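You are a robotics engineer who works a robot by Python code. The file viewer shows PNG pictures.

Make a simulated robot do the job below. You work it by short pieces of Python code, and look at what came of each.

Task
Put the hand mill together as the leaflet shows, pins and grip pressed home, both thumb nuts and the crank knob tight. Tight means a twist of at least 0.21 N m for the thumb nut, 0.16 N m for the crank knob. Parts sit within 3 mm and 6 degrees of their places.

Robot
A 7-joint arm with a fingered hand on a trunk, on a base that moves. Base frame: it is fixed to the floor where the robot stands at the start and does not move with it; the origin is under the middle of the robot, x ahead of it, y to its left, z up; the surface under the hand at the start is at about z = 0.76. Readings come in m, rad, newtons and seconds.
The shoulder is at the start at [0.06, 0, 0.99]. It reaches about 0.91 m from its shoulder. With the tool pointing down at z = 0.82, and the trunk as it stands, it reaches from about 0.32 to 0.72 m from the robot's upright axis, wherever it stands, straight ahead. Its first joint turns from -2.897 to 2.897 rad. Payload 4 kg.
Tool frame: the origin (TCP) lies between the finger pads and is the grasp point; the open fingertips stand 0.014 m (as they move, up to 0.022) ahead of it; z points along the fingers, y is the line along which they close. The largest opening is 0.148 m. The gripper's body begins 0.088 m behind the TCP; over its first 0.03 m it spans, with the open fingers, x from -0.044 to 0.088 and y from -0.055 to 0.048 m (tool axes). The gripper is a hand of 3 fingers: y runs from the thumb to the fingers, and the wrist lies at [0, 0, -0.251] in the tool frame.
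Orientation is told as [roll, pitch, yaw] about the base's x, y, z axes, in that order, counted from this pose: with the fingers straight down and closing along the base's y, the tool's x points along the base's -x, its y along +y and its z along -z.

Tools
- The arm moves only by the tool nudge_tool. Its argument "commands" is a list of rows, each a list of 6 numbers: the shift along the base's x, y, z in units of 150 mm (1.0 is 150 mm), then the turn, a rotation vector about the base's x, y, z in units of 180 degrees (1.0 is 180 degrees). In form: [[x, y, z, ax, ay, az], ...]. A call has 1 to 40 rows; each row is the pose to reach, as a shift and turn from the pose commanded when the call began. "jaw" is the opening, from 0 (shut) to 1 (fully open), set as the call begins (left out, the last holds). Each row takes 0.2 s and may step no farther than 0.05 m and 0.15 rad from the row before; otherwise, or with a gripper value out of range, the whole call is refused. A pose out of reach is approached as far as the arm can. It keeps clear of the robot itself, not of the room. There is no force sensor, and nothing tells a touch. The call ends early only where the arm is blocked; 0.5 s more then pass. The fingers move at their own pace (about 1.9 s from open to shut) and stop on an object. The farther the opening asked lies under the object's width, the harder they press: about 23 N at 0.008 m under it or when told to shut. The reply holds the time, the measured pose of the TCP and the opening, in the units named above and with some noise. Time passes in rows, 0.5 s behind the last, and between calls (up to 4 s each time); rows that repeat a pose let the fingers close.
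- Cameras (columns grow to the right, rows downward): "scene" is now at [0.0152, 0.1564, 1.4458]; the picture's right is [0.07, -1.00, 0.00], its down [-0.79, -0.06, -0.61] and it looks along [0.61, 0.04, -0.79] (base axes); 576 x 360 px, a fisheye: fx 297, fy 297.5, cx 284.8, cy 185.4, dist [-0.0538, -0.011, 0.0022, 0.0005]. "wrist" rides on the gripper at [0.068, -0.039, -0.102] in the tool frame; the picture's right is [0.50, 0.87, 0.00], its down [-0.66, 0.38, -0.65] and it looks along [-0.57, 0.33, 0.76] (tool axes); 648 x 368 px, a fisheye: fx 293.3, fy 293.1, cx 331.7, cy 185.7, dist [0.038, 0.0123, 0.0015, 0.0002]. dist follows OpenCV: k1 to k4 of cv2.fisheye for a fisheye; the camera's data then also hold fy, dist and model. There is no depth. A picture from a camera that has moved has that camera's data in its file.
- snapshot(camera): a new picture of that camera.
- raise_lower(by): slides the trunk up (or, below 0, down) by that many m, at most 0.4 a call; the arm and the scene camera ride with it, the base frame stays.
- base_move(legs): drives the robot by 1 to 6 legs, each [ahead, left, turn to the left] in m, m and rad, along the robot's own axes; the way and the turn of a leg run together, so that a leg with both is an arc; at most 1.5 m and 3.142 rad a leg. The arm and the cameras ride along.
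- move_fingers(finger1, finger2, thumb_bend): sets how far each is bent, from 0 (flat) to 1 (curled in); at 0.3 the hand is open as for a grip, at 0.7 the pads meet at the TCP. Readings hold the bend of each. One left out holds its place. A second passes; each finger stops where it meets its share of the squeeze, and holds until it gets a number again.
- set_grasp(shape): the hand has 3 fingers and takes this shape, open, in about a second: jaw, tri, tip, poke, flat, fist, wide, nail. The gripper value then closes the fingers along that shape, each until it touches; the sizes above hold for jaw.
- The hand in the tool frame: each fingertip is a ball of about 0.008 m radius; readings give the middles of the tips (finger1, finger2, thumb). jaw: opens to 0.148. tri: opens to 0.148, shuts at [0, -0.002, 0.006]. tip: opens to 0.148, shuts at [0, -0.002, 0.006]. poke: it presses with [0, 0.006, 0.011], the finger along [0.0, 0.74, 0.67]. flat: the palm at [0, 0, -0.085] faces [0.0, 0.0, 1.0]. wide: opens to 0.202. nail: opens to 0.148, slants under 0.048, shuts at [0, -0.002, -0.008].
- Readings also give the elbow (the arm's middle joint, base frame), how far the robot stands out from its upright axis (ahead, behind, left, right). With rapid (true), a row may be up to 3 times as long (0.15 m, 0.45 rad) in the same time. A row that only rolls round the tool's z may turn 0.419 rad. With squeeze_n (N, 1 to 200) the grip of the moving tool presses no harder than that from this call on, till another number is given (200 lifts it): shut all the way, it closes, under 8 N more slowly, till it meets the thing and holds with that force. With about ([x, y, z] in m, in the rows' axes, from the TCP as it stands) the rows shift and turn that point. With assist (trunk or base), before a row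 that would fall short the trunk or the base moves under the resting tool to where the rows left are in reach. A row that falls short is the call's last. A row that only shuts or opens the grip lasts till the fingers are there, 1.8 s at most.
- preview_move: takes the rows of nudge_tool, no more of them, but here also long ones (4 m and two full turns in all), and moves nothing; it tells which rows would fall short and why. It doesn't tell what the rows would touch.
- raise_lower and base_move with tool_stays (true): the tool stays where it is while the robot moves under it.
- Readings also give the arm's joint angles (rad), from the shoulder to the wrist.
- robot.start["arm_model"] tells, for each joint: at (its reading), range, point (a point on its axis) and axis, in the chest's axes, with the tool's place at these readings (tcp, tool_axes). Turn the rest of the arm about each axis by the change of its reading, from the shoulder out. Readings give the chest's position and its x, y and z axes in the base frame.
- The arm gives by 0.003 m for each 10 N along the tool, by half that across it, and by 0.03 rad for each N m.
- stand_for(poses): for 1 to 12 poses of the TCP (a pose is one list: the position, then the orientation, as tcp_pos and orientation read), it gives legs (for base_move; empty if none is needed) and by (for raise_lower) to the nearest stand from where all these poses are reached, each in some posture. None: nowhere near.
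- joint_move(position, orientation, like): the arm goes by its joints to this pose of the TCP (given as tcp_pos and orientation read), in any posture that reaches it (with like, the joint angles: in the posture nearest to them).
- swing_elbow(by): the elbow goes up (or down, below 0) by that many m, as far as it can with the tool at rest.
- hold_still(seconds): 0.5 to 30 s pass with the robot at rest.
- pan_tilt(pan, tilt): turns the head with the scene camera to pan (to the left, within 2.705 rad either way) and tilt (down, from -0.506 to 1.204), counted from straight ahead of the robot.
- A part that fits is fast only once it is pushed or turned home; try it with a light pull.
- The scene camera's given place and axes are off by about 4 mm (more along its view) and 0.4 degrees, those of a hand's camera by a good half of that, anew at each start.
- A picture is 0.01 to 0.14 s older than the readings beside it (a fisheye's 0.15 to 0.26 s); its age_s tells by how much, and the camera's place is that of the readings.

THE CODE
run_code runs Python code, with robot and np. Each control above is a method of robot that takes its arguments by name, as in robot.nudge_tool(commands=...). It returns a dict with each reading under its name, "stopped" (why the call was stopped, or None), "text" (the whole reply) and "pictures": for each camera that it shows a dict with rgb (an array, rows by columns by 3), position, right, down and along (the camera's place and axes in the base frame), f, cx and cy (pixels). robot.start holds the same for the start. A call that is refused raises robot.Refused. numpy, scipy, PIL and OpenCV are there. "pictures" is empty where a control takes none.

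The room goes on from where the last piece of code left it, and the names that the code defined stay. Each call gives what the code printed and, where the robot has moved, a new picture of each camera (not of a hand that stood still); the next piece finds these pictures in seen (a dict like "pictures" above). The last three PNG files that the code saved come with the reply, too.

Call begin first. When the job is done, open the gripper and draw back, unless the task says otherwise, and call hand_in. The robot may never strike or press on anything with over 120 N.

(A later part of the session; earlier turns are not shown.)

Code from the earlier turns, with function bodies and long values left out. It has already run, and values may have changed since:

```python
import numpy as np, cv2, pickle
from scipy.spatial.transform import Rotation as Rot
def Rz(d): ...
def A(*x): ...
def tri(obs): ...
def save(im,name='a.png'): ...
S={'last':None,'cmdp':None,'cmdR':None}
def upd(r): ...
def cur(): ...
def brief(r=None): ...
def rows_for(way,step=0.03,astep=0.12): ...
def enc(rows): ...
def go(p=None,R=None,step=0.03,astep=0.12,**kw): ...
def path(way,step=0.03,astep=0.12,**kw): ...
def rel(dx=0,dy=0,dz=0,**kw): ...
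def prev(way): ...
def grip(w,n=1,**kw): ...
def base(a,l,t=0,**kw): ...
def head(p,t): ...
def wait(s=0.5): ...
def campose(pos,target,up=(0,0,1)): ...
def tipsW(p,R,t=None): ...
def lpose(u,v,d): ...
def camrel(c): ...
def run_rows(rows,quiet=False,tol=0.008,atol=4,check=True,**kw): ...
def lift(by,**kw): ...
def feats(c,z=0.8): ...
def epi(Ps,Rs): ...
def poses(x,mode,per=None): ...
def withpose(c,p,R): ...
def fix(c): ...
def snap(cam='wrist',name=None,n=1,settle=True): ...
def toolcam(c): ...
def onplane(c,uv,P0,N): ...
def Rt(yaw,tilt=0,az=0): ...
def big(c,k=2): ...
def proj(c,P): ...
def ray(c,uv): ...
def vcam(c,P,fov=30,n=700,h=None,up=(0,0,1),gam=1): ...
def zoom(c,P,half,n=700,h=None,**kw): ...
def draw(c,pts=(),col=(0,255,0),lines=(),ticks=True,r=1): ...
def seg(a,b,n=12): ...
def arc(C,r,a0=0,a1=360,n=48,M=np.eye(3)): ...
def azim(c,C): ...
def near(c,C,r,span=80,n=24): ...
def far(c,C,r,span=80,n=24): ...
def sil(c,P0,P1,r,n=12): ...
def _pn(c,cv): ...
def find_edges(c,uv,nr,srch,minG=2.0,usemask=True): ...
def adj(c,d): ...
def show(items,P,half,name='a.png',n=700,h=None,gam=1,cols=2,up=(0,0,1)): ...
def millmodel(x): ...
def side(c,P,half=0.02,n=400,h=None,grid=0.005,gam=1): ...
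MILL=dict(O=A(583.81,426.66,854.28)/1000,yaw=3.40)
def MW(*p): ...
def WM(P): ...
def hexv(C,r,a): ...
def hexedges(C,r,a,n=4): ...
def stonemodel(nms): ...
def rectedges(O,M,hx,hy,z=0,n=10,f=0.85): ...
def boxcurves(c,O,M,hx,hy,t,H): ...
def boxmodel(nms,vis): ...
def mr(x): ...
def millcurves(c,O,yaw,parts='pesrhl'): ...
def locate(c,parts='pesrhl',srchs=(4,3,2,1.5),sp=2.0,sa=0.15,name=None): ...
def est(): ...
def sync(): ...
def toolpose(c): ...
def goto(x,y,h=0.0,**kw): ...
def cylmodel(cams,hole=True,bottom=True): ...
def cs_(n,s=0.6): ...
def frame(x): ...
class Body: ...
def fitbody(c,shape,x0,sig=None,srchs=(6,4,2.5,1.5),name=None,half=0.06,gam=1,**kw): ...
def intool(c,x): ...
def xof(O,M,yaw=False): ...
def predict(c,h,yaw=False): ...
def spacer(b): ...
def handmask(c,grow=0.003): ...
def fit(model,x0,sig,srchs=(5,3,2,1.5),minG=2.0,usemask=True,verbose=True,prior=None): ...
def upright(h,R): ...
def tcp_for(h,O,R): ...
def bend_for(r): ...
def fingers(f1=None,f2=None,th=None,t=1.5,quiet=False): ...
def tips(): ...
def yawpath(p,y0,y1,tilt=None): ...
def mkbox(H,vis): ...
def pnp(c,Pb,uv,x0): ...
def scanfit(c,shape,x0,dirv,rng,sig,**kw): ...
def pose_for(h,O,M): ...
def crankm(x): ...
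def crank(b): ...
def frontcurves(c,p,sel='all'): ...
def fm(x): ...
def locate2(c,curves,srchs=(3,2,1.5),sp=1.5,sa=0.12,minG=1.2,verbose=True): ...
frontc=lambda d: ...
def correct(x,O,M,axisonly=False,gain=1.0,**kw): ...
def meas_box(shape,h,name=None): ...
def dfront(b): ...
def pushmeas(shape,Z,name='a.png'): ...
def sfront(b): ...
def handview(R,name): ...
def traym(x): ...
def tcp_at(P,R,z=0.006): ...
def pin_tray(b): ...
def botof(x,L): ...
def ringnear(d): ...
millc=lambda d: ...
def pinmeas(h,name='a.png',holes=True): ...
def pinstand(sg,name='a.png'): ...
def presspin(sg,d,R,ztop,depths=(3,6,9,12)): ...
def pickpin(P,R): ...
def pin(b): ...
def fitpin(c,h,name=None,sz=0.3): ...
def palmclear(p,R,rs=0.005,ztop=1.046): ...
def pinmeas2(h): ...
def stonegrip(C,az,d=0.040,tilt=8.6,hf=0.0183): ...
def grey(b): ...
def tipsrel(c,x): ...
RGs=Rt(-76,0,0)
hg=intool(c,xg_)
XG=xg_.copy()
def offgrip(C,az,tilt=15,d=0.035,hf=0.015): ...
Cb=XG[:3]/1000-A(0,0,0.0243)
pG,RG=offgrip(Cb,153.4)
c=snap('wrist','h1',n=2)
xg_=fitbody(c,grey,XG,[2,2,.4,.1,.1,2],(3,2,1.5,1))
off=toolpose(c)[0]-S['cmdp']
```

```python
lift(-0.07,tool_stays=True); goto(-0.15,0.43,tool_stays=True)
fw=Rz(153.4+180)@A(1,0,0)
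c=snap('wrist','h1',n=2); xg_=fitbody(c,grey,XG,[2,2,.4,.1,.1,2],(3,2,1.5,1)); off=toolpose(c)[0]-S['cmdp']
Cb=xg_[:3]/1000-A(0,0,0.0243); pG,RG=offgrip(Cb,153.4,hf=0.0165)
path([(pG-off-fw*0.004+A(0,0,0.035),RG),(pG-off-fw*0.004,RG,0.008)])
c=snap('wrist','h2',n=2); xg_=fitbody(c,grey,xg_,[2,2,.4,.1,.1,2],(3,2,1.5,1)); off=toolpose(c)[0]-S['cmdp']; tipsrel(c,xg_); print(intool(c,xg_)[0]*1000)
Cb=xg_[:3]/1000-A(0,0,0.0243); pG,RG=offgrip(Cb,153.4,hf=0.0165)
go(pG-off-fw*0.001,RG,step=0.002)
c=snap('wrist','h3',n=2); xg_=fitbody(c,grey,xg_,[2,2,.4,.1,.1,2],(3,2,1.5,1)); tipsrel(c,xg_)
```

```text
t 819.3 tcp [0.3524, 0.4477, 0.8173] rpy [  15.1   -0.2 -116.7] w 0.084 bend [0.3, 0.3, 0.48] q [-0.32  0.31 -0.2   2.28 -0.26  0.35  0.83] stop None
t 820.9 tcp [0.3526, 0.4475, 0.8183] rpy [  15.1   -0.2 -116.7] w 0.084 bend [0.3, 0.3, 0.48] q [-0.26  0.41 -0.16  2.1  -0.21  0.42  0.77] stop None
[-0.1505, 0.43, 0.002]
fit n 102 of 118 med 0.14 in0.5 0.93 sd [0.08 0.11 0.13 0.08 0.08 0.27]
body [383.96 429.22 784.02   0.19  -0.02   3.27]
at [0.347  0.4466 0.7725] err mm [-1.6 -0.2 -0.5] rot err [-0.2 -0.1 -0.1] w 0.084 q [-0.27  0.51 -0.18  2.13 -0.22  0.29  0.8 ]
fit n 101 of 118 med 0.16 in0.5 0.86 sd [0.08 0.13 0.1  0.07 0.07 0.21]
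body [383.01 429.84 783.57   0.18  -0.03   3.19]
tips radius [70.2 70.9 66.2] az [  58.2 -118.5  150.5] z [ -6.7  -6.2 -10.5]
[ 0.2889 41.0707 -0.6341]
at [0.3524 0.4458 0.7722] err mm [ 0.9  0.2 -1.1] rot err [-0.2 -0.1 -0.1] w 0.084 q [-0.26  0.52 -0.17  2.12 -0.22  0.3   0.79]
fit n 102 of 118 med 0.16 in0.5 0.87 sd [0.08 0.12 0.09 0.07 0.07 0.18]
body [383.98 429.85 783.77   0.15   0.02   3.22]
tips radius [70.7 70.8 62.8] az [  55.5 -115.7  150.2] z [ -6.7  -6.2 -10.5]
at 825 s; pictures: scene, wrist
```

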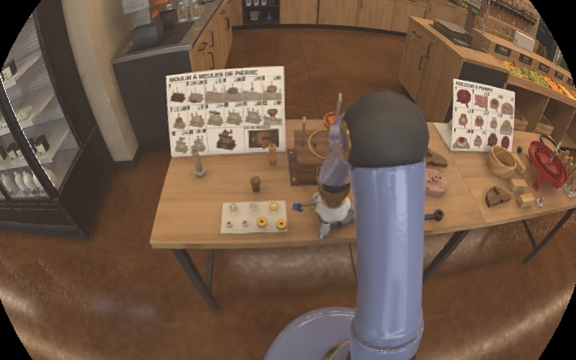

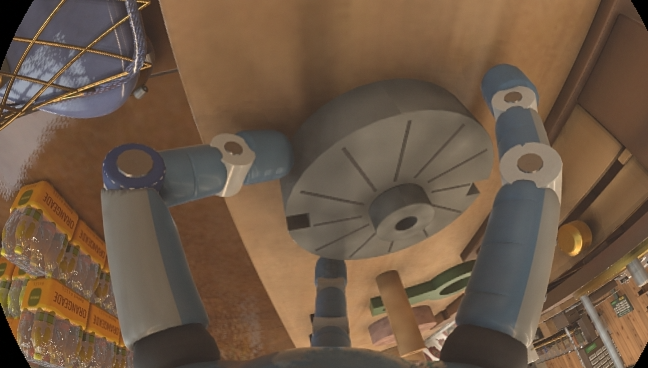

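```python
rel(dz=-0.0015)
for b in [0.33,0.37,0.42,0.5]:
    fingers(b,b,None,2.5)
    c=snap('wrist','h4',n=2); xn=fitbody(c,grey,xg_,[2,2,.6,.5,.5,2],(5,3,2,1.5,1),verbose=False); tipsrel(c,xn)
    mv=np.linalg.norm(xn[:2]-xg_[:2]); xg_=xn
    if mv>3: print('moved',mv); break
save(draw(zoom(c,xg_[:3]/1000,0.09,800),grey(Body(c,*frame(xg_)))))
```

```text
at [0.3521 0.4451 0.7721] err mm [ 0.6 -0.5  0.3] rot err [-0.2 -0.1 -0.1] w 0.084 q [-0.26  0.52 -0.17  2.12 -0.22  0.29  0.79]
bend [0.33, 0.33, 0.48] r [75.8 76.  25.6] z [ 6.4  5.8 -7.8] w 0.0786
body [383.92 430.25 783.62   0.16   0.08   2.97]
tips radius [65.6 65.8 62.6] az [  58.  -117.7  150.4] z [ -9.1  -8.1 -11.9]
bend [0.37, 0.37, 0.48] r [70.4 70.3 25.6] z [ 4.7  5.8 -7.8] w 0.0717
body [383.63 429.86 784.14   0.2   -0.05   3.34]
tips radius [61. 61. 62.] az [  60.3 -119.8  150.2] z [ -8.5  -8.5 -11.7]
bend [0.37, 0.37, 0.48] r [67.8 69.4 25.6] z [ 4.9  5.3 -7.8] w 0.0707
body [382.73 430.48 784.4    0.2    0.02   3.49]
tips radius [59.7 59.9 61.1] az [  61.1 -120.1  149.6] z [ -9.3  -8.9 -12. ]
bend [0.38, 0.37, 0.48] r [68.1 69.2 27.1] z [ 5.9  5.4 -8.5] w 0.0698
body [381.77 430.74 784.13   0.23   0.01   3.58]
tips radius [60.1 60.8 61.8] az [  60.2 -121.   149.5] z [ -9.9  -8.9 -11.3]
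at 842 s; pictures: scene, wrist, a.png
```

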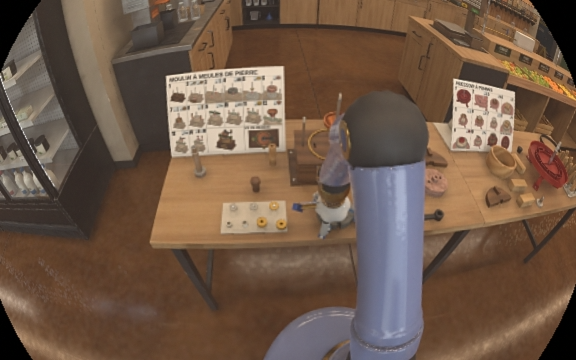

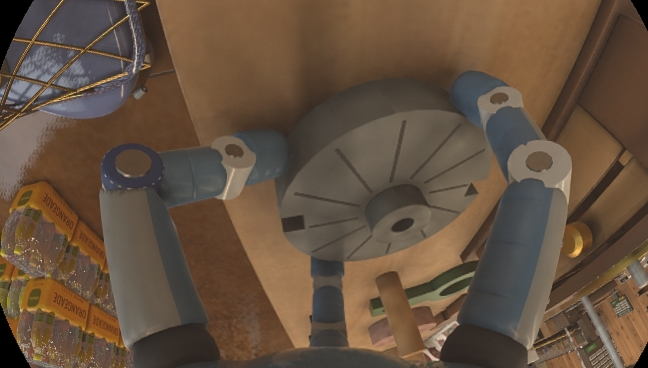

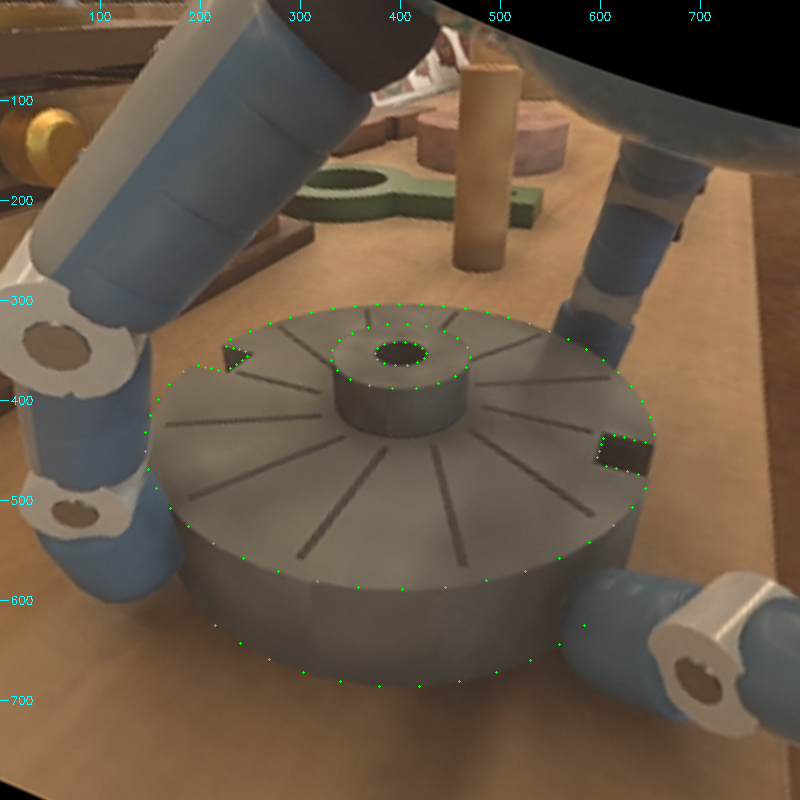

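```python
import inspect
import glob,os
fs_=sorted(glob.glob('/workdir/runs/start0/lib*.py'))
print([(os.path.basename(f),len(open(f).read())) for f in fs_])
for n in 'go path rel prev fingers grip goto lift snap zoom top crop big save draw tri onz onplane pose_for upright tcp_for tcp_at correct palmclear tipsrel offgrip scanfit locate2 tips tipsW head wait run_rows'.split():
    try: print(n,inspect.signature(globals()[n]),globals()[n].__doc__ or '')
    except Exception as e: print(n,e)
```

```text
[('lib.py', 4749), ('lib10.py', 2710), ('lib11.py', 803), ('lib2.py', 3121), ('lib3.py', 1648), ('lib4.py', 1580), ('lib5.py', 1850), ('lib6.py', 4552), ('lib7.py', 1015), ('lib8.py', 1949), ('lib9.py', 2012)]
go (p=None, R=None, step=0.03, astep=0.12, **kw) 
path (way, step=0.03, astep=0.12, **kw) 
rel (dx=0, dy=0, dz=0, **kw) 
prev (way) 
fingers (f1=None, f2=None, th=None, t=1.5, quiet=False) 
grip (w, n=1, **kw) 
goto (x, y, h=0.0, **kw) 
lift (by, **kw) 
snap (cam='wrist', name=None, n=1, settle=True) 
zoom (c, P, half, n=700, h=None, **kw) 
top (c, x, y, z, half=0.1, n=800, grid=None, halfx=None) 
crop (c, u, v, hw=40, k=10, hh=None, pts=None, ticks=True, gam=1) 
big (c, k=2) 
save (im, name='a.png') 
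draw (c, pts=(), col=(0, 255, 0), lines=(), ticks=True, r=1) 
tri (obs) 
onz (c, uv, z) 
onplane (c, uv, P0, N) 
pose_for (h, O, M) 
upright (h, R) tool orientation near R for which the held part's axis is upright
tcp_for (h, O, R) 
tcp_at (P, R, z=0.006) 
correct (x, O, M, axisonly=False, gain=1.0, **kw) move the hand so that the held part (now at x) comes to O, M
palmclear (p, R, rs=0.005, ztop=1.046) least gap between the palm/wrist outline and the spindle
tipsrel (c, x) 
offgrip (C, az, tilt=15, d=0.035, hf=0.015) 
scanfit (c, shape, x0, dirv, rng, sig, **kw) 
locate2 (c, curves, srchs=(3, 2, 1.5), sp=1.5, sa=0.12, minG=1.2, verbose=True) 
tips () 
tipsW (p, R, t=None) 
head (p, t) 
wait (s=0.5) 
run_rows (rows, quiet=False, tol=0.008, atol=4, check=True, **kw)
at 842 s; pictures: none, as the robot has not moved
```

```python
c=snap('wrist','h5',n=2); tips()
xg_=fitbody(c,grey,xg_,[3,3,0.5,1,1,3],(3,2,1.5))
hg=intool(c,xg_); print(hg[0]*1000)
rel(0,0,0.012,step=0.004)
c=snap('wrist','h6',n=2); tips()
xpd=predict(c,hg,True); print('pred',xpd)
x=fitbody(c,grey,xpd,[3,3,3,3,3,3],(5,3,2,1.5),name='a.png',half=0.08)
h2=intool(c,x); print(h2[0]*1000, np.degrees(Rot.from_matrix(h2[1]@hg[1].T).as_rotvec()))
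```

```text
bend [0.38, 0.37, 0.48] r [68.1 69.2 27.1] z [ 5.9  5.4 -8.5] w 0.0698
fit n 94 of 118 med 0.16 in0.5 0.88 sd [0.07 0.14 0.1  0.1  0.1  0.21]
body [381.75 430.71 784.11   0.21   0.02   3.56]
[-0.3652 35.52   -3.1928]
at [0.3531 0.4447 0.7854] err mm [ 1.6 -0.9  1.6] rot err [ 0.   0.4 -0.2] w 0.0697 q [-0.25  0.49 -0.16  2.11 -0.21  0.34  0.77]
bend [0.38, 0.38, 0.47] r [67.  67.5 27.5] z [ 6.5  6.4 -7.1] w 0.0697
pred [381.8807 430.073  796.5117   0.3526   0.4807   3.5327]
fit n 94 of 118 med 0.18 in0.5 0.88 sd [0.06 0.11 0.09 0.1  0.1  0.21]
body [380.56 430.63 794.82   0.42   1.07   3.3 ]
[-0.4616 33.7086 -1.9135] [ 0.5566 -0.2532  0.1669]
at 844 s; pictures: scene, wrist, a.png
```

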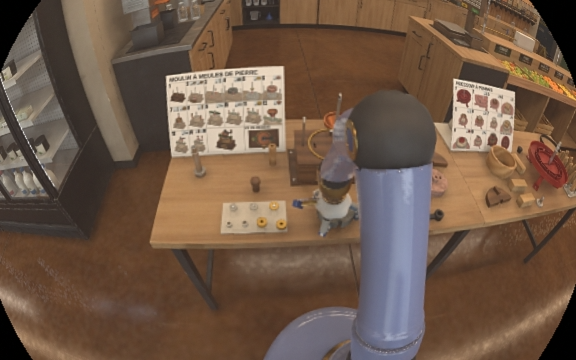

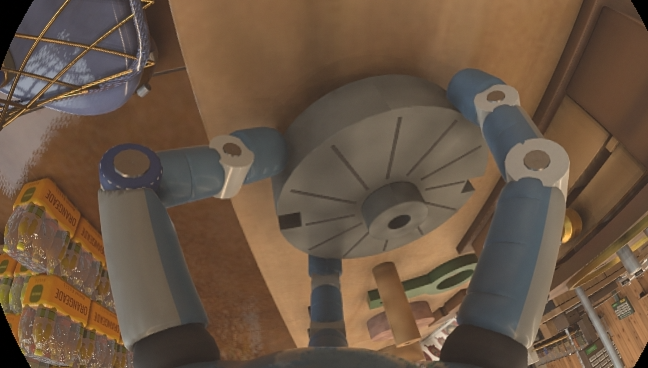

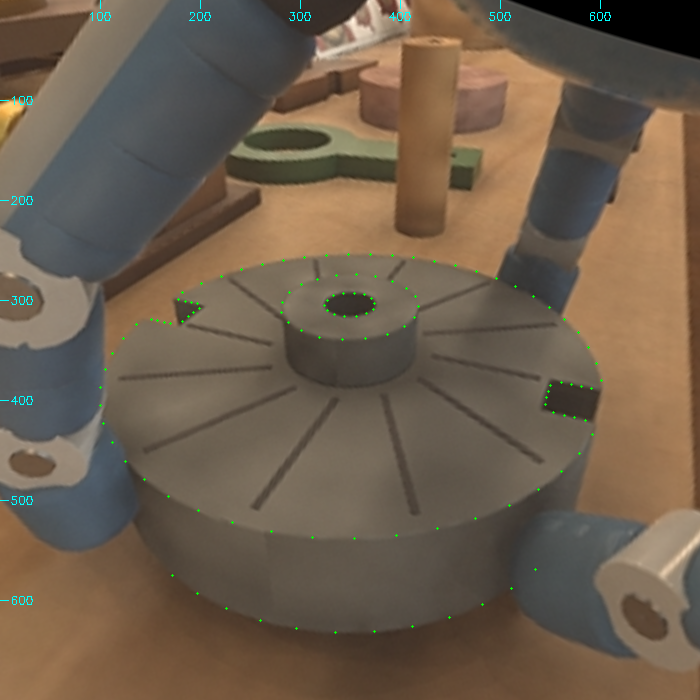

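```python
def chk(shape,h,name=None,sig=[3,3,3,3,3,3],half=0.08,srchs=(5,3,2,1.5),nm='last',yaw=True,n=2,**kw):
    c=snap('wrist',nm,n=n)
    x=fitbody(c,shape,predict(c,h,yaw),sig,srchs,name=name,half=half,**kw)
    h2=intool(c,x); print('in tool',np.round(h2[0]*1000,2),'drot',np.round(np.degrees(Rot.from_matrix(h2[1]@h[1].T).as_rotvec()),2))
    return c,x,h2
wait(5); c,x,h3=chk(grey,h2); tips()
wait(10); c,x,h3=chk(grey,h3); tips()
```

```text
fit n 94 of 118 med 0.18 in0.5 0.87 sd [0.06 0.11 0.09 0.1  0.1  0.21]
body [380.52 430.58 794.67   0.42   1.1    3.28]
in tool [-0.49 33.73 -1.86] drot [ 0.03 -0.03  0.02]
bend [0.38, 0.38, 0.47] r [67.  67.5 27.5] z [ 6.5  6.4 -7.1] w 0.0697
fit n 93 of 118 med 0.17 in0.5 0.88 sd [0.06 0.11 0.09 0.1  0.1  0.21]
body [380.51 430.58 794.66   0.42   1.12   3.26]
in tool [-0.5  33.72 -1.86] drot [ 0.02 -0.01  0.01]
bend [0.38, 0.38, 0.47] r [67.  67.5 27.5] z [ 6.5  6.4 -7.1] w 0.0697
at 860 s; pictures: scene, wrist
```

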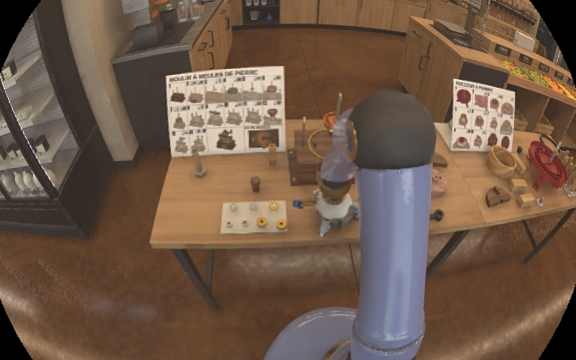

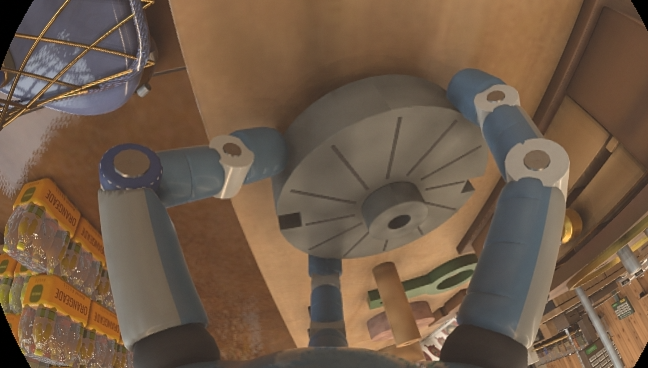

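```python
hg=h3
Of=MW(0,0,24.3); Mf=Rz(MILL['yaw'])
pf,Rf=pose_for(hg,Of,Mf); print(pf,np.degrees(Rot.from_matrix(Rf@S['cmdR'].T).as_rotvec()))
for dz in [0,0.01,0.02,0.04,0.06,0.08,0.1]:
    print(dz,palmclear(pf+A(0,0,dz),Rf))
print(S['last']['text'])
```

```text
[0.5555 0.4414 0.8676] [-0.3558 -0.6958  0.0106]
0 6.882912033116318
0.01 6.882912033116318
0.02 6.882912033116318
0.04 6.882912033116318
0.06 6.882912033116318
0.08 7.479203775253152
0.1 17.746302367527605
t: 859.8
tcp_pos: [0.3528, 0.4447, 0.7851]
orientation: [0.255, -0.004, -2.039]
grip_width: 0.0697
shape: fingers
bend: [0.38, 0.38, 0.47]
fingertips: [[0.0601, 0.0297, 0.0065], [-0.0603, 0.0303, 0.0064], [0.0003, -0.0275, -0.0071]]
joint angles: [-0.246, 0.49, -0.157, 2.114, -0.206, 0.339, 0.77]
elbow: [0.0929, 0.4706, 1.2852]
trunk travel left (down, up): [-0.44, 0.15]
robot x, y, heading: [-0.1504, 0.43, 0.002]
stands out: [0.571, 0.336, 0.329, 0.326]
chest position: [-0.1487, 0.4294, 1.0064]
chest axes: [[1.0, 0.0024, -0.0004], [-0.0024, 1.0, -0.0001], [0.0004, 0.0001, 1.0]]
head pan, tilt: [0.0, 0.85]
at 860 s; pictures: none, as the robot has not moved
```

```python
rel(0,0,0.10,step=0.01)
c,x,h3=chk(grey,hg); tips()
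lift(0.10)
c,x,h3=chk(grey,hg); tips()
goto(-0.04,0.43,tool_stays=True)
c,x,h3=chk(grey,hg); tips()
```

```text
at [0.3508 0.4449 0.8847] err mm [-0.7 -0.7  0.9] rot err [ 0.   0.4 -0.2] w 0.0696 q [-0.24  0.27 -0.14  2.05 -0.18  0.62  0.7 ]
fit n 92 of 118 med 0.16 in0.5 0.87 sd [0.06 0.1  0.08 0.1  0.1  0.21]
body [379.49 431.15 894.12   0.74   1.38   3.51]
in tool [-0.5  33.72 -1.48] drot [ 0.31  0.22 -0.18]
bend [0.38, 0.38, 0.47] r [67.  67.5 27.5] z [ 6.5  6.4 -7.1] w 0.0696
t 864.6 tcp [0.3514, 0.4445, 0.9835] rpy [  14.6   -0.2 -116.8] w 0.0696 bend [0.38, 0.38, 0.47] q [-0.22  0.27 -0.13  2.05 -0.18  0.62  0.71] stop None
fit n 93 of 118 med 0.20 in0.5 0.86 sd [0.06 0.1  0.09 0.1  0.1  0.21]
body [380.1  430.54 993.6    0.72   1.41   3.5 ]
in tool [-0.53 33.73 -1.35] drot [ 0.38  0.19 -0.21]
bend [0.38, 0.38, 0.47] r [67.  67.5 27.5] z [ 6.5  6.4 -7.1] w 0.0696
t 868.0 tcp [0.351, 0.4448, 0.984] rpy [  14.6   -0.2 -116.9] w 0.0695 bend [0.38, 0.38, 0.47] q [-0.29 -0.01 -0.13  2.41 -0.29  0.55  0.86] stop None
[-0.0395, 0.4286, -0.005]
fit n 92 of 118 med 0.21 in0.5 0.86 sd [0.06 0.11 0.09 0.1  0.1  0.21]
body [379.49 430.12 993.34   0.87   1.76   3.3 ]
in tool [-0.6  33.7  -1.07] drot [ 0.71  0.12 -0.16]
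bend [0.38, 0.38, 0.47] r [67.  67.5 27.5] z [ 6.5  6.4 -7.1] w 0.0695
at 869 s; pictures: scene, wrist
```

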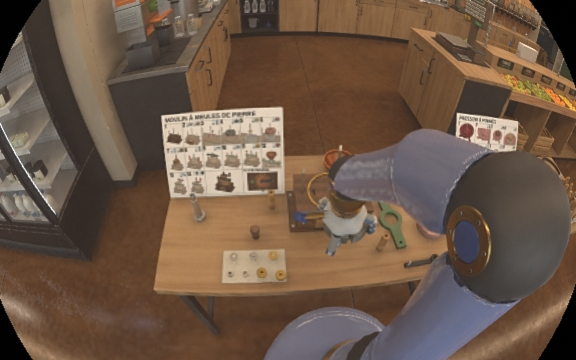

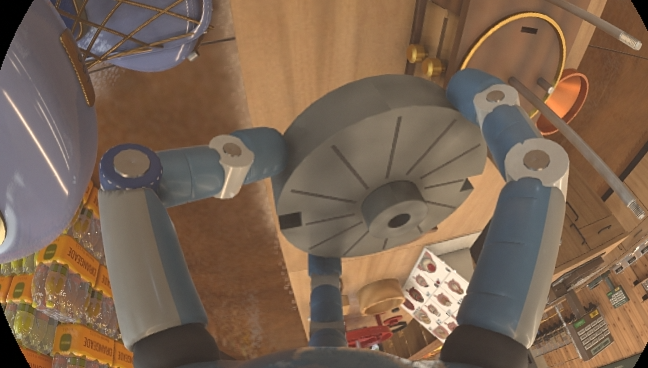

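```python
hg=h3
O1=MW(0,0,191+15+24.3)
p1,R1=pose_for(hg,O1,Mf); print(p1)
pa=S['cmdp'].copy(); pa[2]=p1[2]
path([(pa,R1,0.012),(p1,R1,0.012)])
c,x,h3=chk(grey,hg,name='a.png'); tips()
print(WM(x[:3]/1000))
```

```text
[0.5555 0.4416 1.074 ]
at [0.5554 0.4413 1.0737] err mm [-0.1 -0.3 -0.3] rot err [-0.2  0.   0. ] w 0.0693 q [-0.2   0.39 -0.13  1.57 -0.13  0.94  0.61]
fit n 94 of 118 med 0.17 in0.5 0.86 sd [0.07 0.11 0.09 0.09 0.1  0.21]
body [ 583.92  427.23 1083.3     0.26    0.71    3.65]
in tool [-0.53 33.67 -0.12] drot [ 0.92  0.08 -0.19]
bend [0.38, 0.38, 0.47] r [67.  67.5 27.5] z [ 6.5  6.4 -7.1] w 0.0693
[  0.1451   0.5636 229.0215]
at 875 s; pictures: scene, wrist, a.png
```

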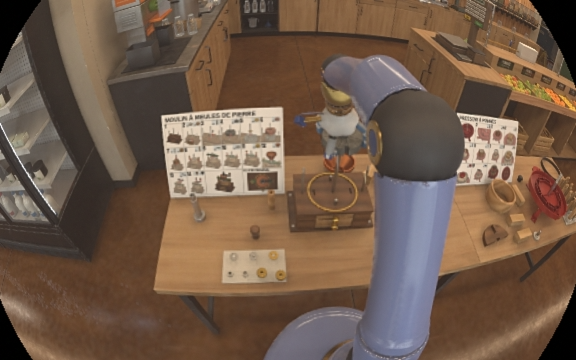

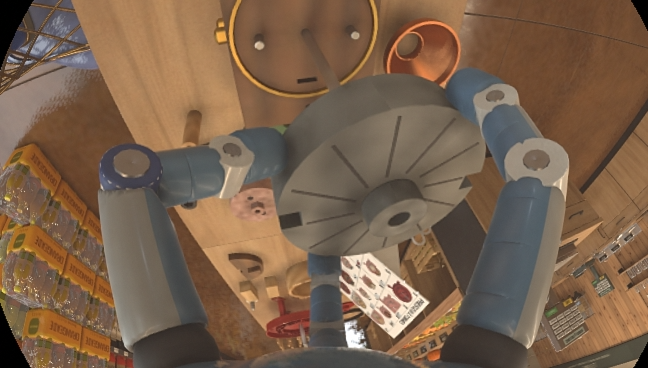

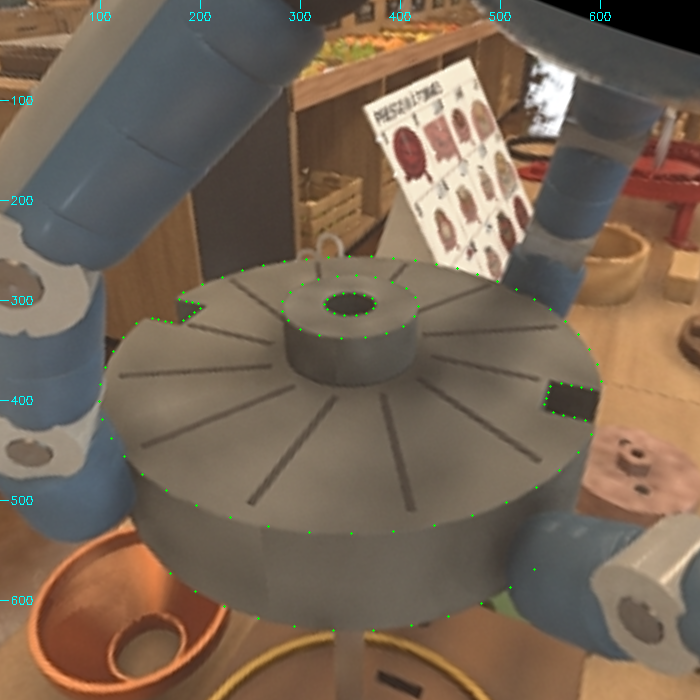

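```python
hg=h3
def millc2(d): 
    cv=millcurves(d,MILL['O'],MILL['yaw'],'r')
    b=Body(d,MILL['O'],Rz(MILL['yaw']))
    cv=[b.far(5.33,79.57,100,30)]+b.sil(15,130,4.83,20)
    cv+=[b.circ(21,4.99,10,cx=s*49.41) for s in(1,-1)]
    return cv
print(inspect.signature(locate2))
out=locate2(c,millc2); print(type(out))
d=out[0] if isinstance(out,tuple) else out
x2=fitbody(d,grey,x,[3,3,3,3,3,3],(3,2,1.5)); O,M=frame(x2); print('top',WM(O),'bottom',WM(O-M[:,2]*0.0243))
show([(d,millc2(d))],MW(0,0,30),0.12,'a.png',900)
s=snap('scene','s',n=3)
b=Body(s,*frame(x2))
save(draw(zoom(s,MW(0,0,200),0.08,800),[b.circ(-24.3,54.7,40),b.circ(0,54.7,40)]+millcurves(s,MILL['O'],MILL['yaw'],'S')),'b.png')
```

```text
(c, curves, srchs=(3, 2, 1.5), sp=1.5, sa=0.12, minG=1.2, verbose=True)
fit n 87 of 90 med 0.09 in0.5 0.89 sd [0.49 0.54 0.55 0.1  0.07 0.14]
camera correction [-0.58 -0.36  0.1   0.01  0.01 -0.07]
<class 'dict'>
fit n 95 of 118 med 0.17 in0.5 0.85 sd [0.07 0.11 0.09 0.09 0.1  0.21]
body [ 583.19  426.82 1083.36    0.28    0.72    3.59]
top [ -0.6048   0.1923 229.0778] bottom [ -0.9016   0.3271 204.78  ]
at 876 s; pictures: scene, wrist, a.png, b.png
```

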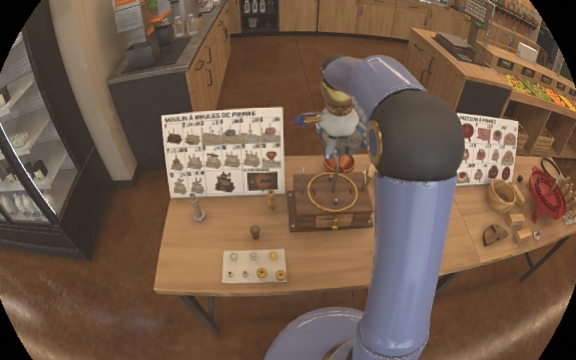

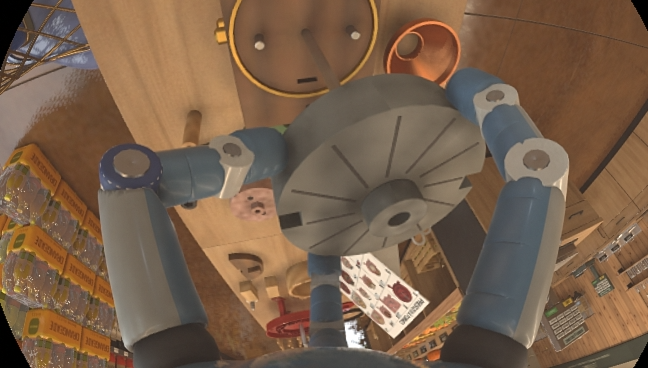

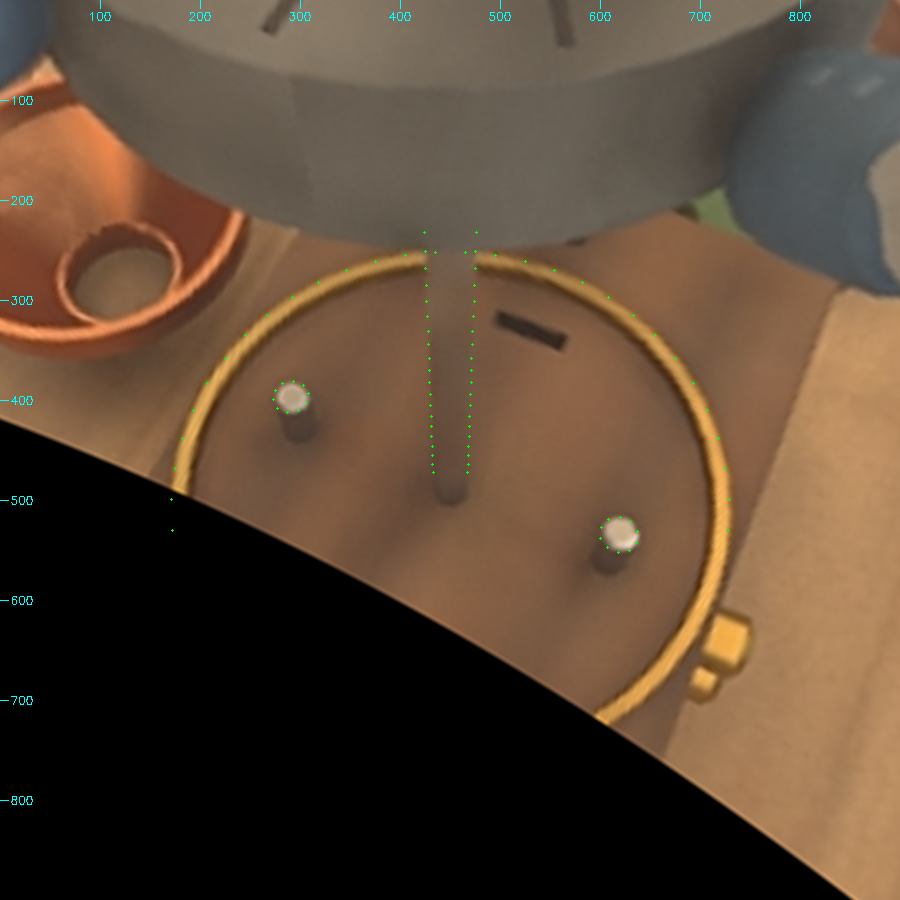

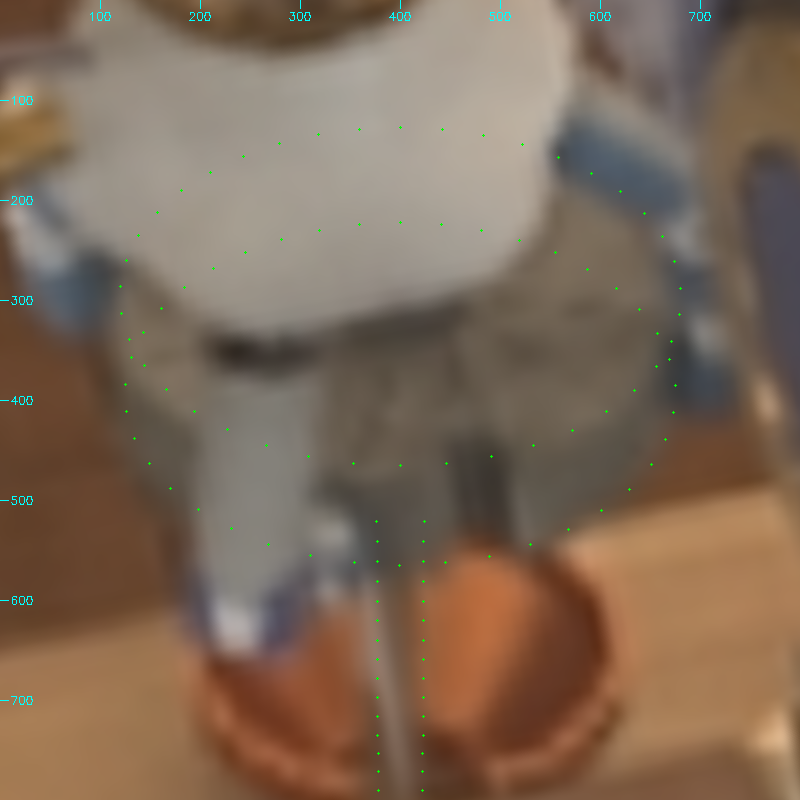

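```python
xm=(x+x2)/2
correct(xm,MW(0,0,191+4+24.3),Mf,step=0.004)
c,x,h3=chk(grey,hg); d=locate2(c,millc2); x2=fitbody(d,grey,x,[3,3,3,3,3,3],(3,2,1.5))
for xx in(x,x2): O,M=frame(xx); print('top',WM(O),'bottom',WM(O-M[:,2]*0.0243))
```

```text
at [0.5551 0.4416 1.0668] err mm [-0.8  0.3  3. ] rot err [ 0.1 -0.1  0.2] w 0.0693 q [-0.2   0.39 -0.13  1.6  -0.13  0.9   0.62]
fit n 92 of 118 med 0.17 in0.5 0.85 sd [0.07 0.11 0.09 0.1  0.1  0.22]
body [ 583.76  427.06 1075.41    0.43    0.13    3.55]
in tool [-0.56 33.67 -0.05] drot [0.09 0.04 0.03]
fit n 80 of 90 med 0.14 in0.5 0.82 sd [0.5  0.54 0.55 0.1  0.08 0.14]
camera correction [ 0.2   0.42 -1.06  0.06 -0.   -0.02]
fit n 93 of 118 med 0.17 in0.5 0.85 sd [0.07 0.11 0.09 0.1  0.1  0.21]
body [ 583.94  427.53 1074.23    0.5     0.12    3.55]
top [ -0.0223   0.3984 221.1294] bottom [ -0.0685   0.584  196.8301]
top [  0.1825   0.8618 219.9498] bottom [  0.1435   1.0753 195.6508]
at 877 s; pictures: scene, wrist
```

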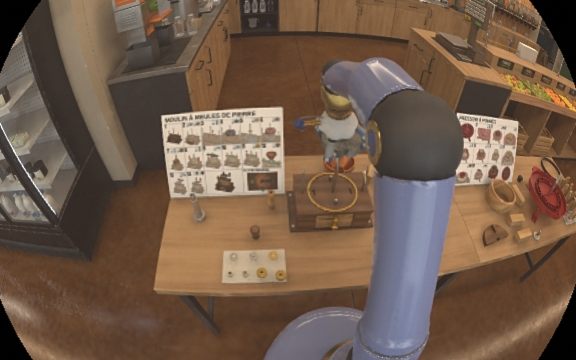

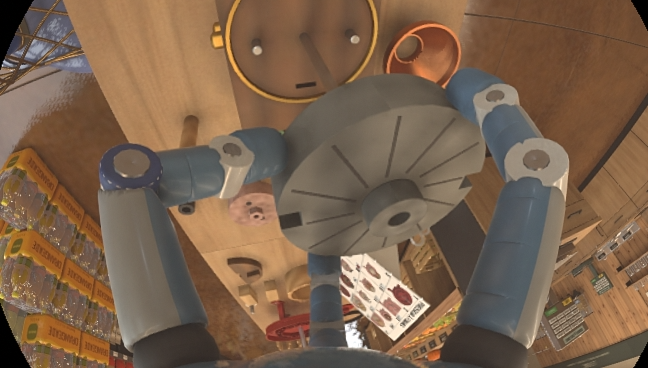

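```python
hg=h3
rel(0,-0.0007,-0.003,step=0.003)
rel(0,0,-0.009,step=0.002)
def st(shape=None,H=0.0243,**kw):
    global hg,c,x
    c,x,h3=chk(shape or grey,hg,**kw); hg=h3; O,M=frame(x); print('top',np.round(WM(O),2),'bottom',np.round(WM(O-M[:,2]*H),2),'bend',S['last']['bend'])
st()
```

```text
at [0.5562 0.4409 1.0614] err mm [0.3 0.3 0.6] rot err [ 0.1 -0.1  0.2] w 0.0693 q [-0.2   0.39 -0.14  1.61 -0.13  0.89  0.62]
at [0.5547 0.4406 1.053 ] err mm [-1.2  0.   1.2] rot err [0.2 0.  0.2] w 0.0693 q [-0.2   0.4  -0.14  1.63 -0.13  0.86  0.62]
fit n 94 of 118 med 0.19 in0.5 0.88 sd [0.07 0.11 0.09 0.1  0.1  0.21]
body [ 583.41  426.52 1062.52    0.51    0.13    3.64]
in tool [-0.51 33.66 -0.02] drot [ 0.02  0.02 -0.06]
top [ -0.41  -0.12 208.24] bottom [ -0.45   0.1  183.94] bend [0.38, 0.38, 0.47]
at 880 s; pictures: scene, wrist
```

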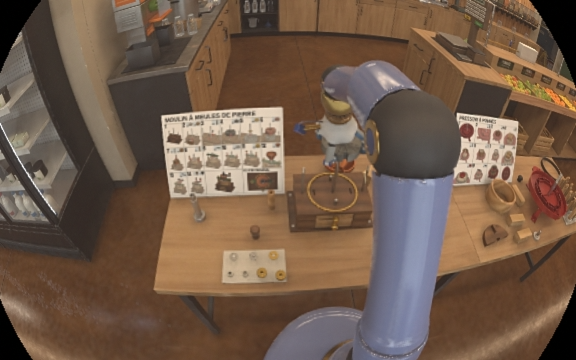

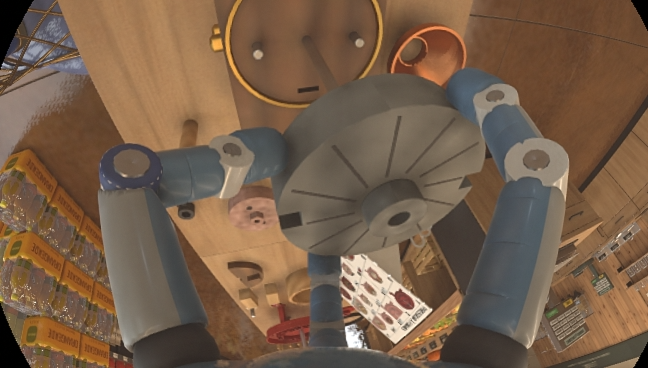

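```python
rel(0.0003,0,-0.013,step=0.002); st()
```

```text
at [0.5552 0.4399 1.039 ] err mm [-1.  -0.7  0.2] rot err [0.2 0.  0.2] w 0.0693 q [-0.2   0.41 -0.14  1.65 -0.13  0.83  0.63]
fit n 94 of 118 med 0.19 in0.5 0.86 sd [0.07 0.12 0.09 0.11 0.11 0.22]
body [ 583.53  426.65 1048.29    0.34    0.29    3.45]
in tool [-0.58 33.69  0.08] drot [ 0.06 -0.2   0.09]
top [ -0.28   0.01 194.01] bottom [ -0.39   0.16 169.71] bend [0.38, 0.38, 0.47]
at 882 s; pictures: scene, wrist
```

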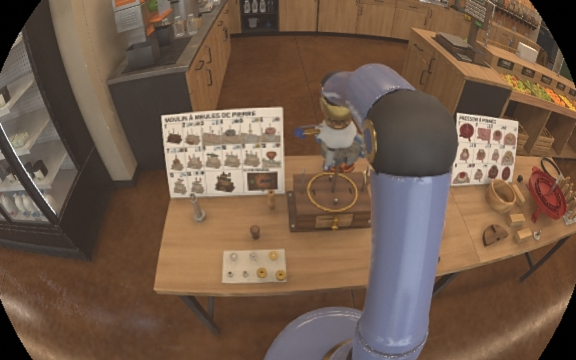

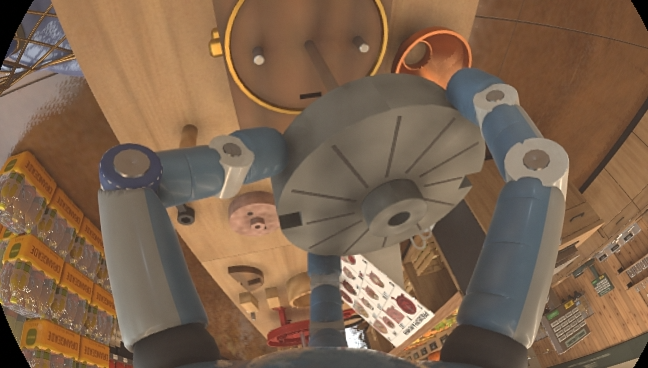

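```python
rel(0.0002,0,-0.025,step=0.004); st()
rel(0,0,-0.035,step=0.005); st()
```

```text
at [0.5549 0.4424 1.0153] err mm [-1.5  1.8  1.5] rot err [ 0.1 -0.1  0.2] w 0.069 q [-0.2   0.44 -0.14  1.68 -0.14  0.76  0.64]
fit n 92 of 118 med 0.18 in0.5 0.79 sd [0.07 0.13 0.1  0.11 0.1  0.2 ]
body [ 584.33  427.13 1024.74    0.54    0.33    3.53]
in tool [-0.52 33.63  0.19] drot [0.15 0.18 0.01]
top [  0.55   0.43 170.46] bottom [  0.42   0.67 146.16] bend [0.38, 0.38, 0.47]
at [0.5549 0.4409 0.9788] err mm [-1.5  0.3 -0. ] rot err [0.1 0.  0.1] w 0.069 q [-0.2   0.49 -0.14  1.73 -0.14  0.67  0.65]
fit n 87 of 118 med 0.21 in0.5 0.78 sd [0.08 0.14 0.11 0.13 0.12 0.23]
body [583.79 426.53 988.09   0.16   0.61   3.22]
in tool [-0.53 33.34  0.45] drot [ 0.02 -0.48  0.11]
top [ -0.03  -0.13 133.81] bottom [ -0.28  -0.05 109.52] bend [0.38, 0.38, 0.47]
at 887 s; pictures: scene, wrist
```

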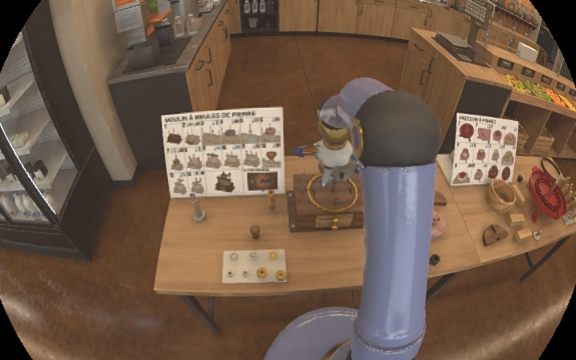

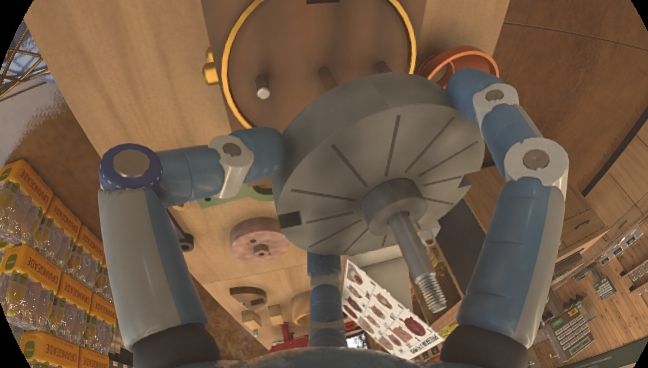

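```python
rel(0,0,-0.035,step=0.005); st(); print(palmclear(*toolpose(c)))
rel(0,0,-0.025,step=0.004); st(); print(palmclear(*toolpose(c)))
```

```text
at [0.5549 0.4408 0.9446] err mm [-1.5  0.2  0.8] rot err [ 0.2 -0.2  0.1] w 0.0689 q [-0.21  0.55 -0.15  1.76 -0.14  0.58  0.67]
fit n 88 of 118 med 0.16 in0.5 0.82 sd [0.07 0.15 0.12 0.11 0.1  0.21]
body [583.84 426.7  952.97   0.63   0.62   3.51]
in tool [-0.58 33.33  0.82] drot [ 0.23  0.33 -0.15]
top [ 0.03  0.04 98.69] bottom [-0.21  0.33 74.39] bend [0.38, 0.38, 0.47]
9.386072732722416
at [0.5551 0.4406 0.9193] err mm [-1.3  0.   0.5] rot err [ 0.1 -0.   0.2] w 0.0689 q [-0.21  0.6  -0.15  1.77 -0.14  0.52  0.68]
fit n 90 of 118 med 0.17 in0.5 0.84 sd [0.07 0.14 0.11 0.11 0.1  0.21]
body [582.91 426.48 927.9    0.45   0.71   3.68]
in tool [-0.71 33.41  1.28] drot [ 0.03 -0.07 -0.16]
top [-0.91 -0.13 73.62] bottom [-1.2   0.08 49.32] bend [0.38, 0.38, 0.47]
10.420167833147588
at 891 s; pictures: scene, wrist
```

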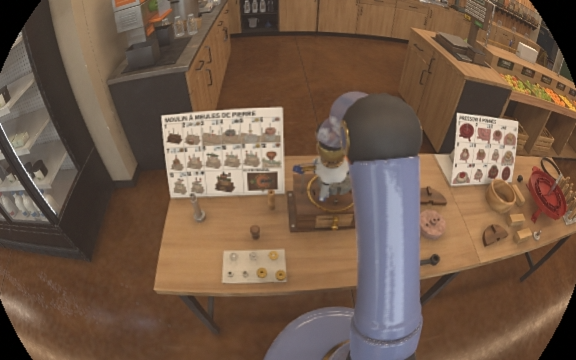

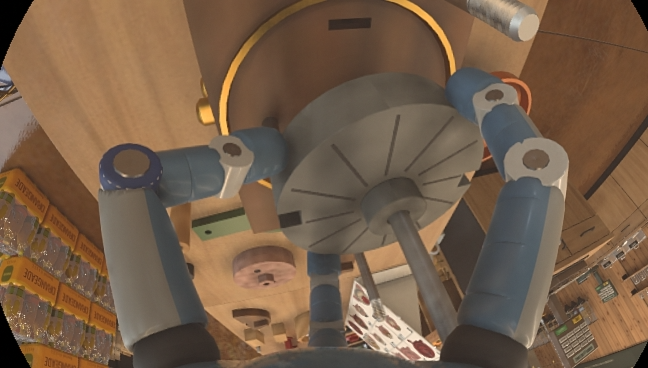

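```python
rel(0.0007,0,-0.024,step=0.004); st(name='a.png'); print(palmclear(*toolpose(c)))
d=locate2(c,lambda d:millcurves(d,MILL['O'],MILL['yaw'],'l')[:4]+[Body(d,MILL['O'],Rz(MILL['yaw'])).near(5.33,79.57,110,30)]+Body(d,MILL['O'],Rz(MILL['yaw'])).sil(70,125,4.83,12))
x2=fitbody(d,grey,x,[3,3,3,3,3,3],(3,2,1.5))
```

```text
at [0.5561 0.4416 0.8956] err mm [-1.   1.   0.8] rot err [ 0.3 -0.1  0.1] w 0.0689 q [-0.21  0.64 -0.15  1.78 -0.14  0.47  0.69]
fit n 86 of 118 med 0.17 in0.5 0.85 sd [0.06 0.12 0.1  0.1  0.1  0.2 ]
body [583.92 426.95 903.71   0.31   0.08   3.27]
in tool [-0.91 32.81  1.27] drot [-0.53 -0.03  0.31]
top [ 0.12  0.28 49.43] bottom [ 0.1   0.42 25.13] bend [0.39, 0.38, 0.47]
9.216641802234586
fit n 49 of 68 med 0.18 in0.5 0.94 sd [0.25 0.22 0.28 0.1  0.07 0.11]
camera correction [ 0.25 -0.12  0.53 -0.02  0.07  0.11]
fit n 86 of 118 med 0.16 in0.5 0.85 sd [0.06 0.12 0.1  0.1  0.1  0.2 ]
body [584.29 426.91 904.22   0.29   0.14   3.38]
at 894 s; pictures: scene, wrist, a.png
```

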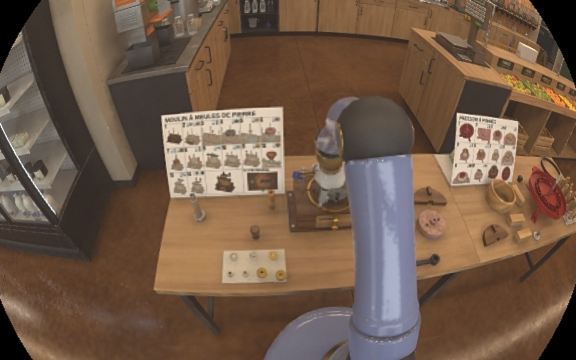

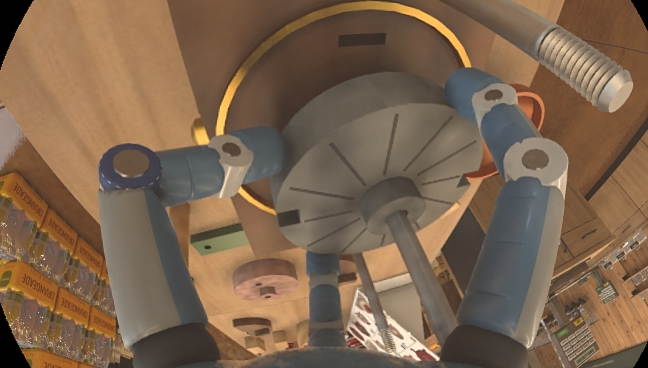

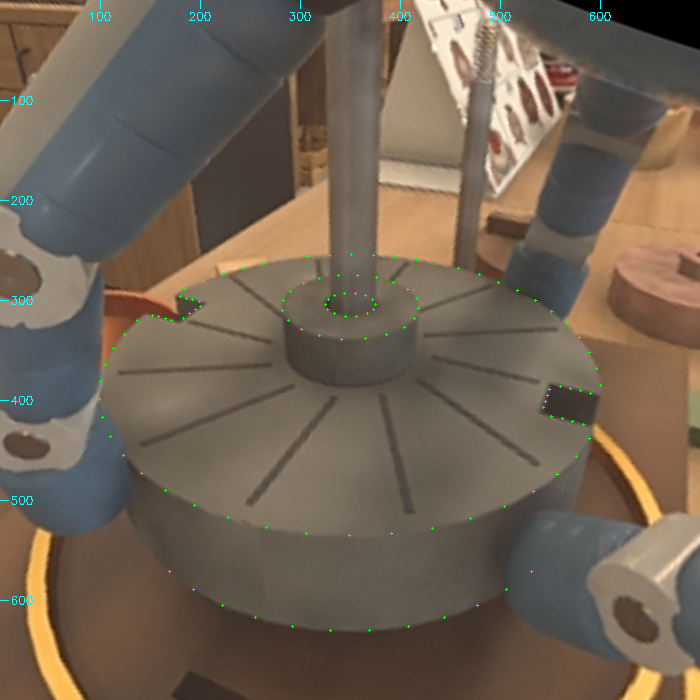

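```python
rel(0,0,-0.009,step=0.002); st()
```

```text
at [0.5551 0.4412 0.8873] err mm [-2.   0.6  1.5] rot err [0.1 0.  0.2] w 0.0689 q [-0.21  0.66 -0.16  1.78 -0.14  0.45  0.69]
fit n 91 of 118 med 0.22 in0.5 0.82 sd [0.07 0.12 0.1  0.11 0.1  0.2 ]
body [583.49 426.74 894.35   0.49   0.83   3.39]
in tool [-0.78 32.96  1.65] drot [ 0.55 -0.07 -0.06]
top [-0.32  0.1  40.07] bottom [-0.66  0.33 15.77] bend [0.39, 0.38, 0.47]
at 895 s; pictures: scene, wrist
```

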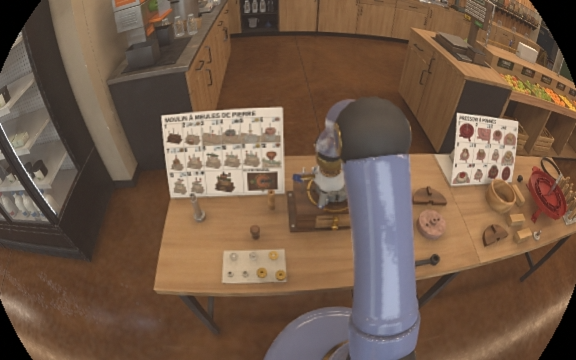

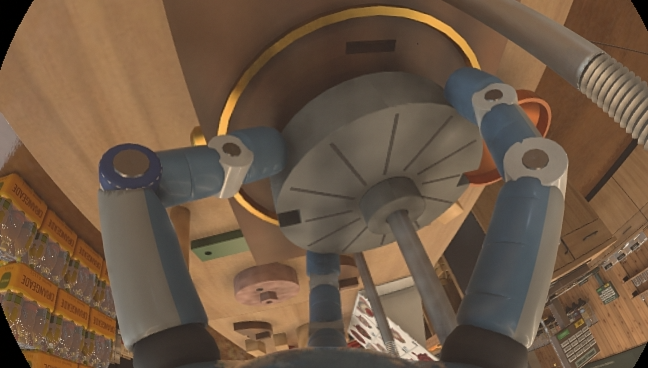

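```python
rel(0,0,-0.012,step=0.002); st()
rel(0,0,-0.005,step=0.001); st(name='a.png')
```

```text
at [0.5558 0.4418 0.8736] err mm [-1.3  1.2 -0.2] rot err [ 0.1  0.1 -0. ] w 0.0689 q [-0.22  0.69 -0.16  1.78 -0.14  0.43  0.7 ]
fit n 86 of 118 med 0.19 in0.5 0.79 sd [0.07 0.13 0.1  0.12 0.11 0.22]
body [584.51 426.54 881.64   0.32   0.43   3.66]
in tool [-0.91 32.77  1.77] drot [-0.38  0.14 -0.31]
top [ 0.7  -0.16 27.36] bottom [ 0.52 -0.02  3.07] bend [0.39, 0.38, 0.47]
at [0.5561 0.4411 0.8703] err mm [-1.   0.5  1.5] rot err [ 0.  -0.2 -0. ] w 0.0688 q [-0.22  0.7  -0.16  1.78 -0.15  0.42  0.7 ]
fit n 86 of 118 med 0.17 in0.5 0.83 sd [0.07 0.16 0.12 0.14 0.12 0.24]
body [583.77 426.56 878.74  -0.07  -0.03   3.48]
in tool [-0.84 32.94  1.21] drot [-0.29 -0.19  0.18]
top [-0.05 -0.09 24.46] bottom [-0.04 -0.12  0.16] bend [0.39, 0.38, 0.47]
at 899 s; pictures: scene, wrist, a.png
```

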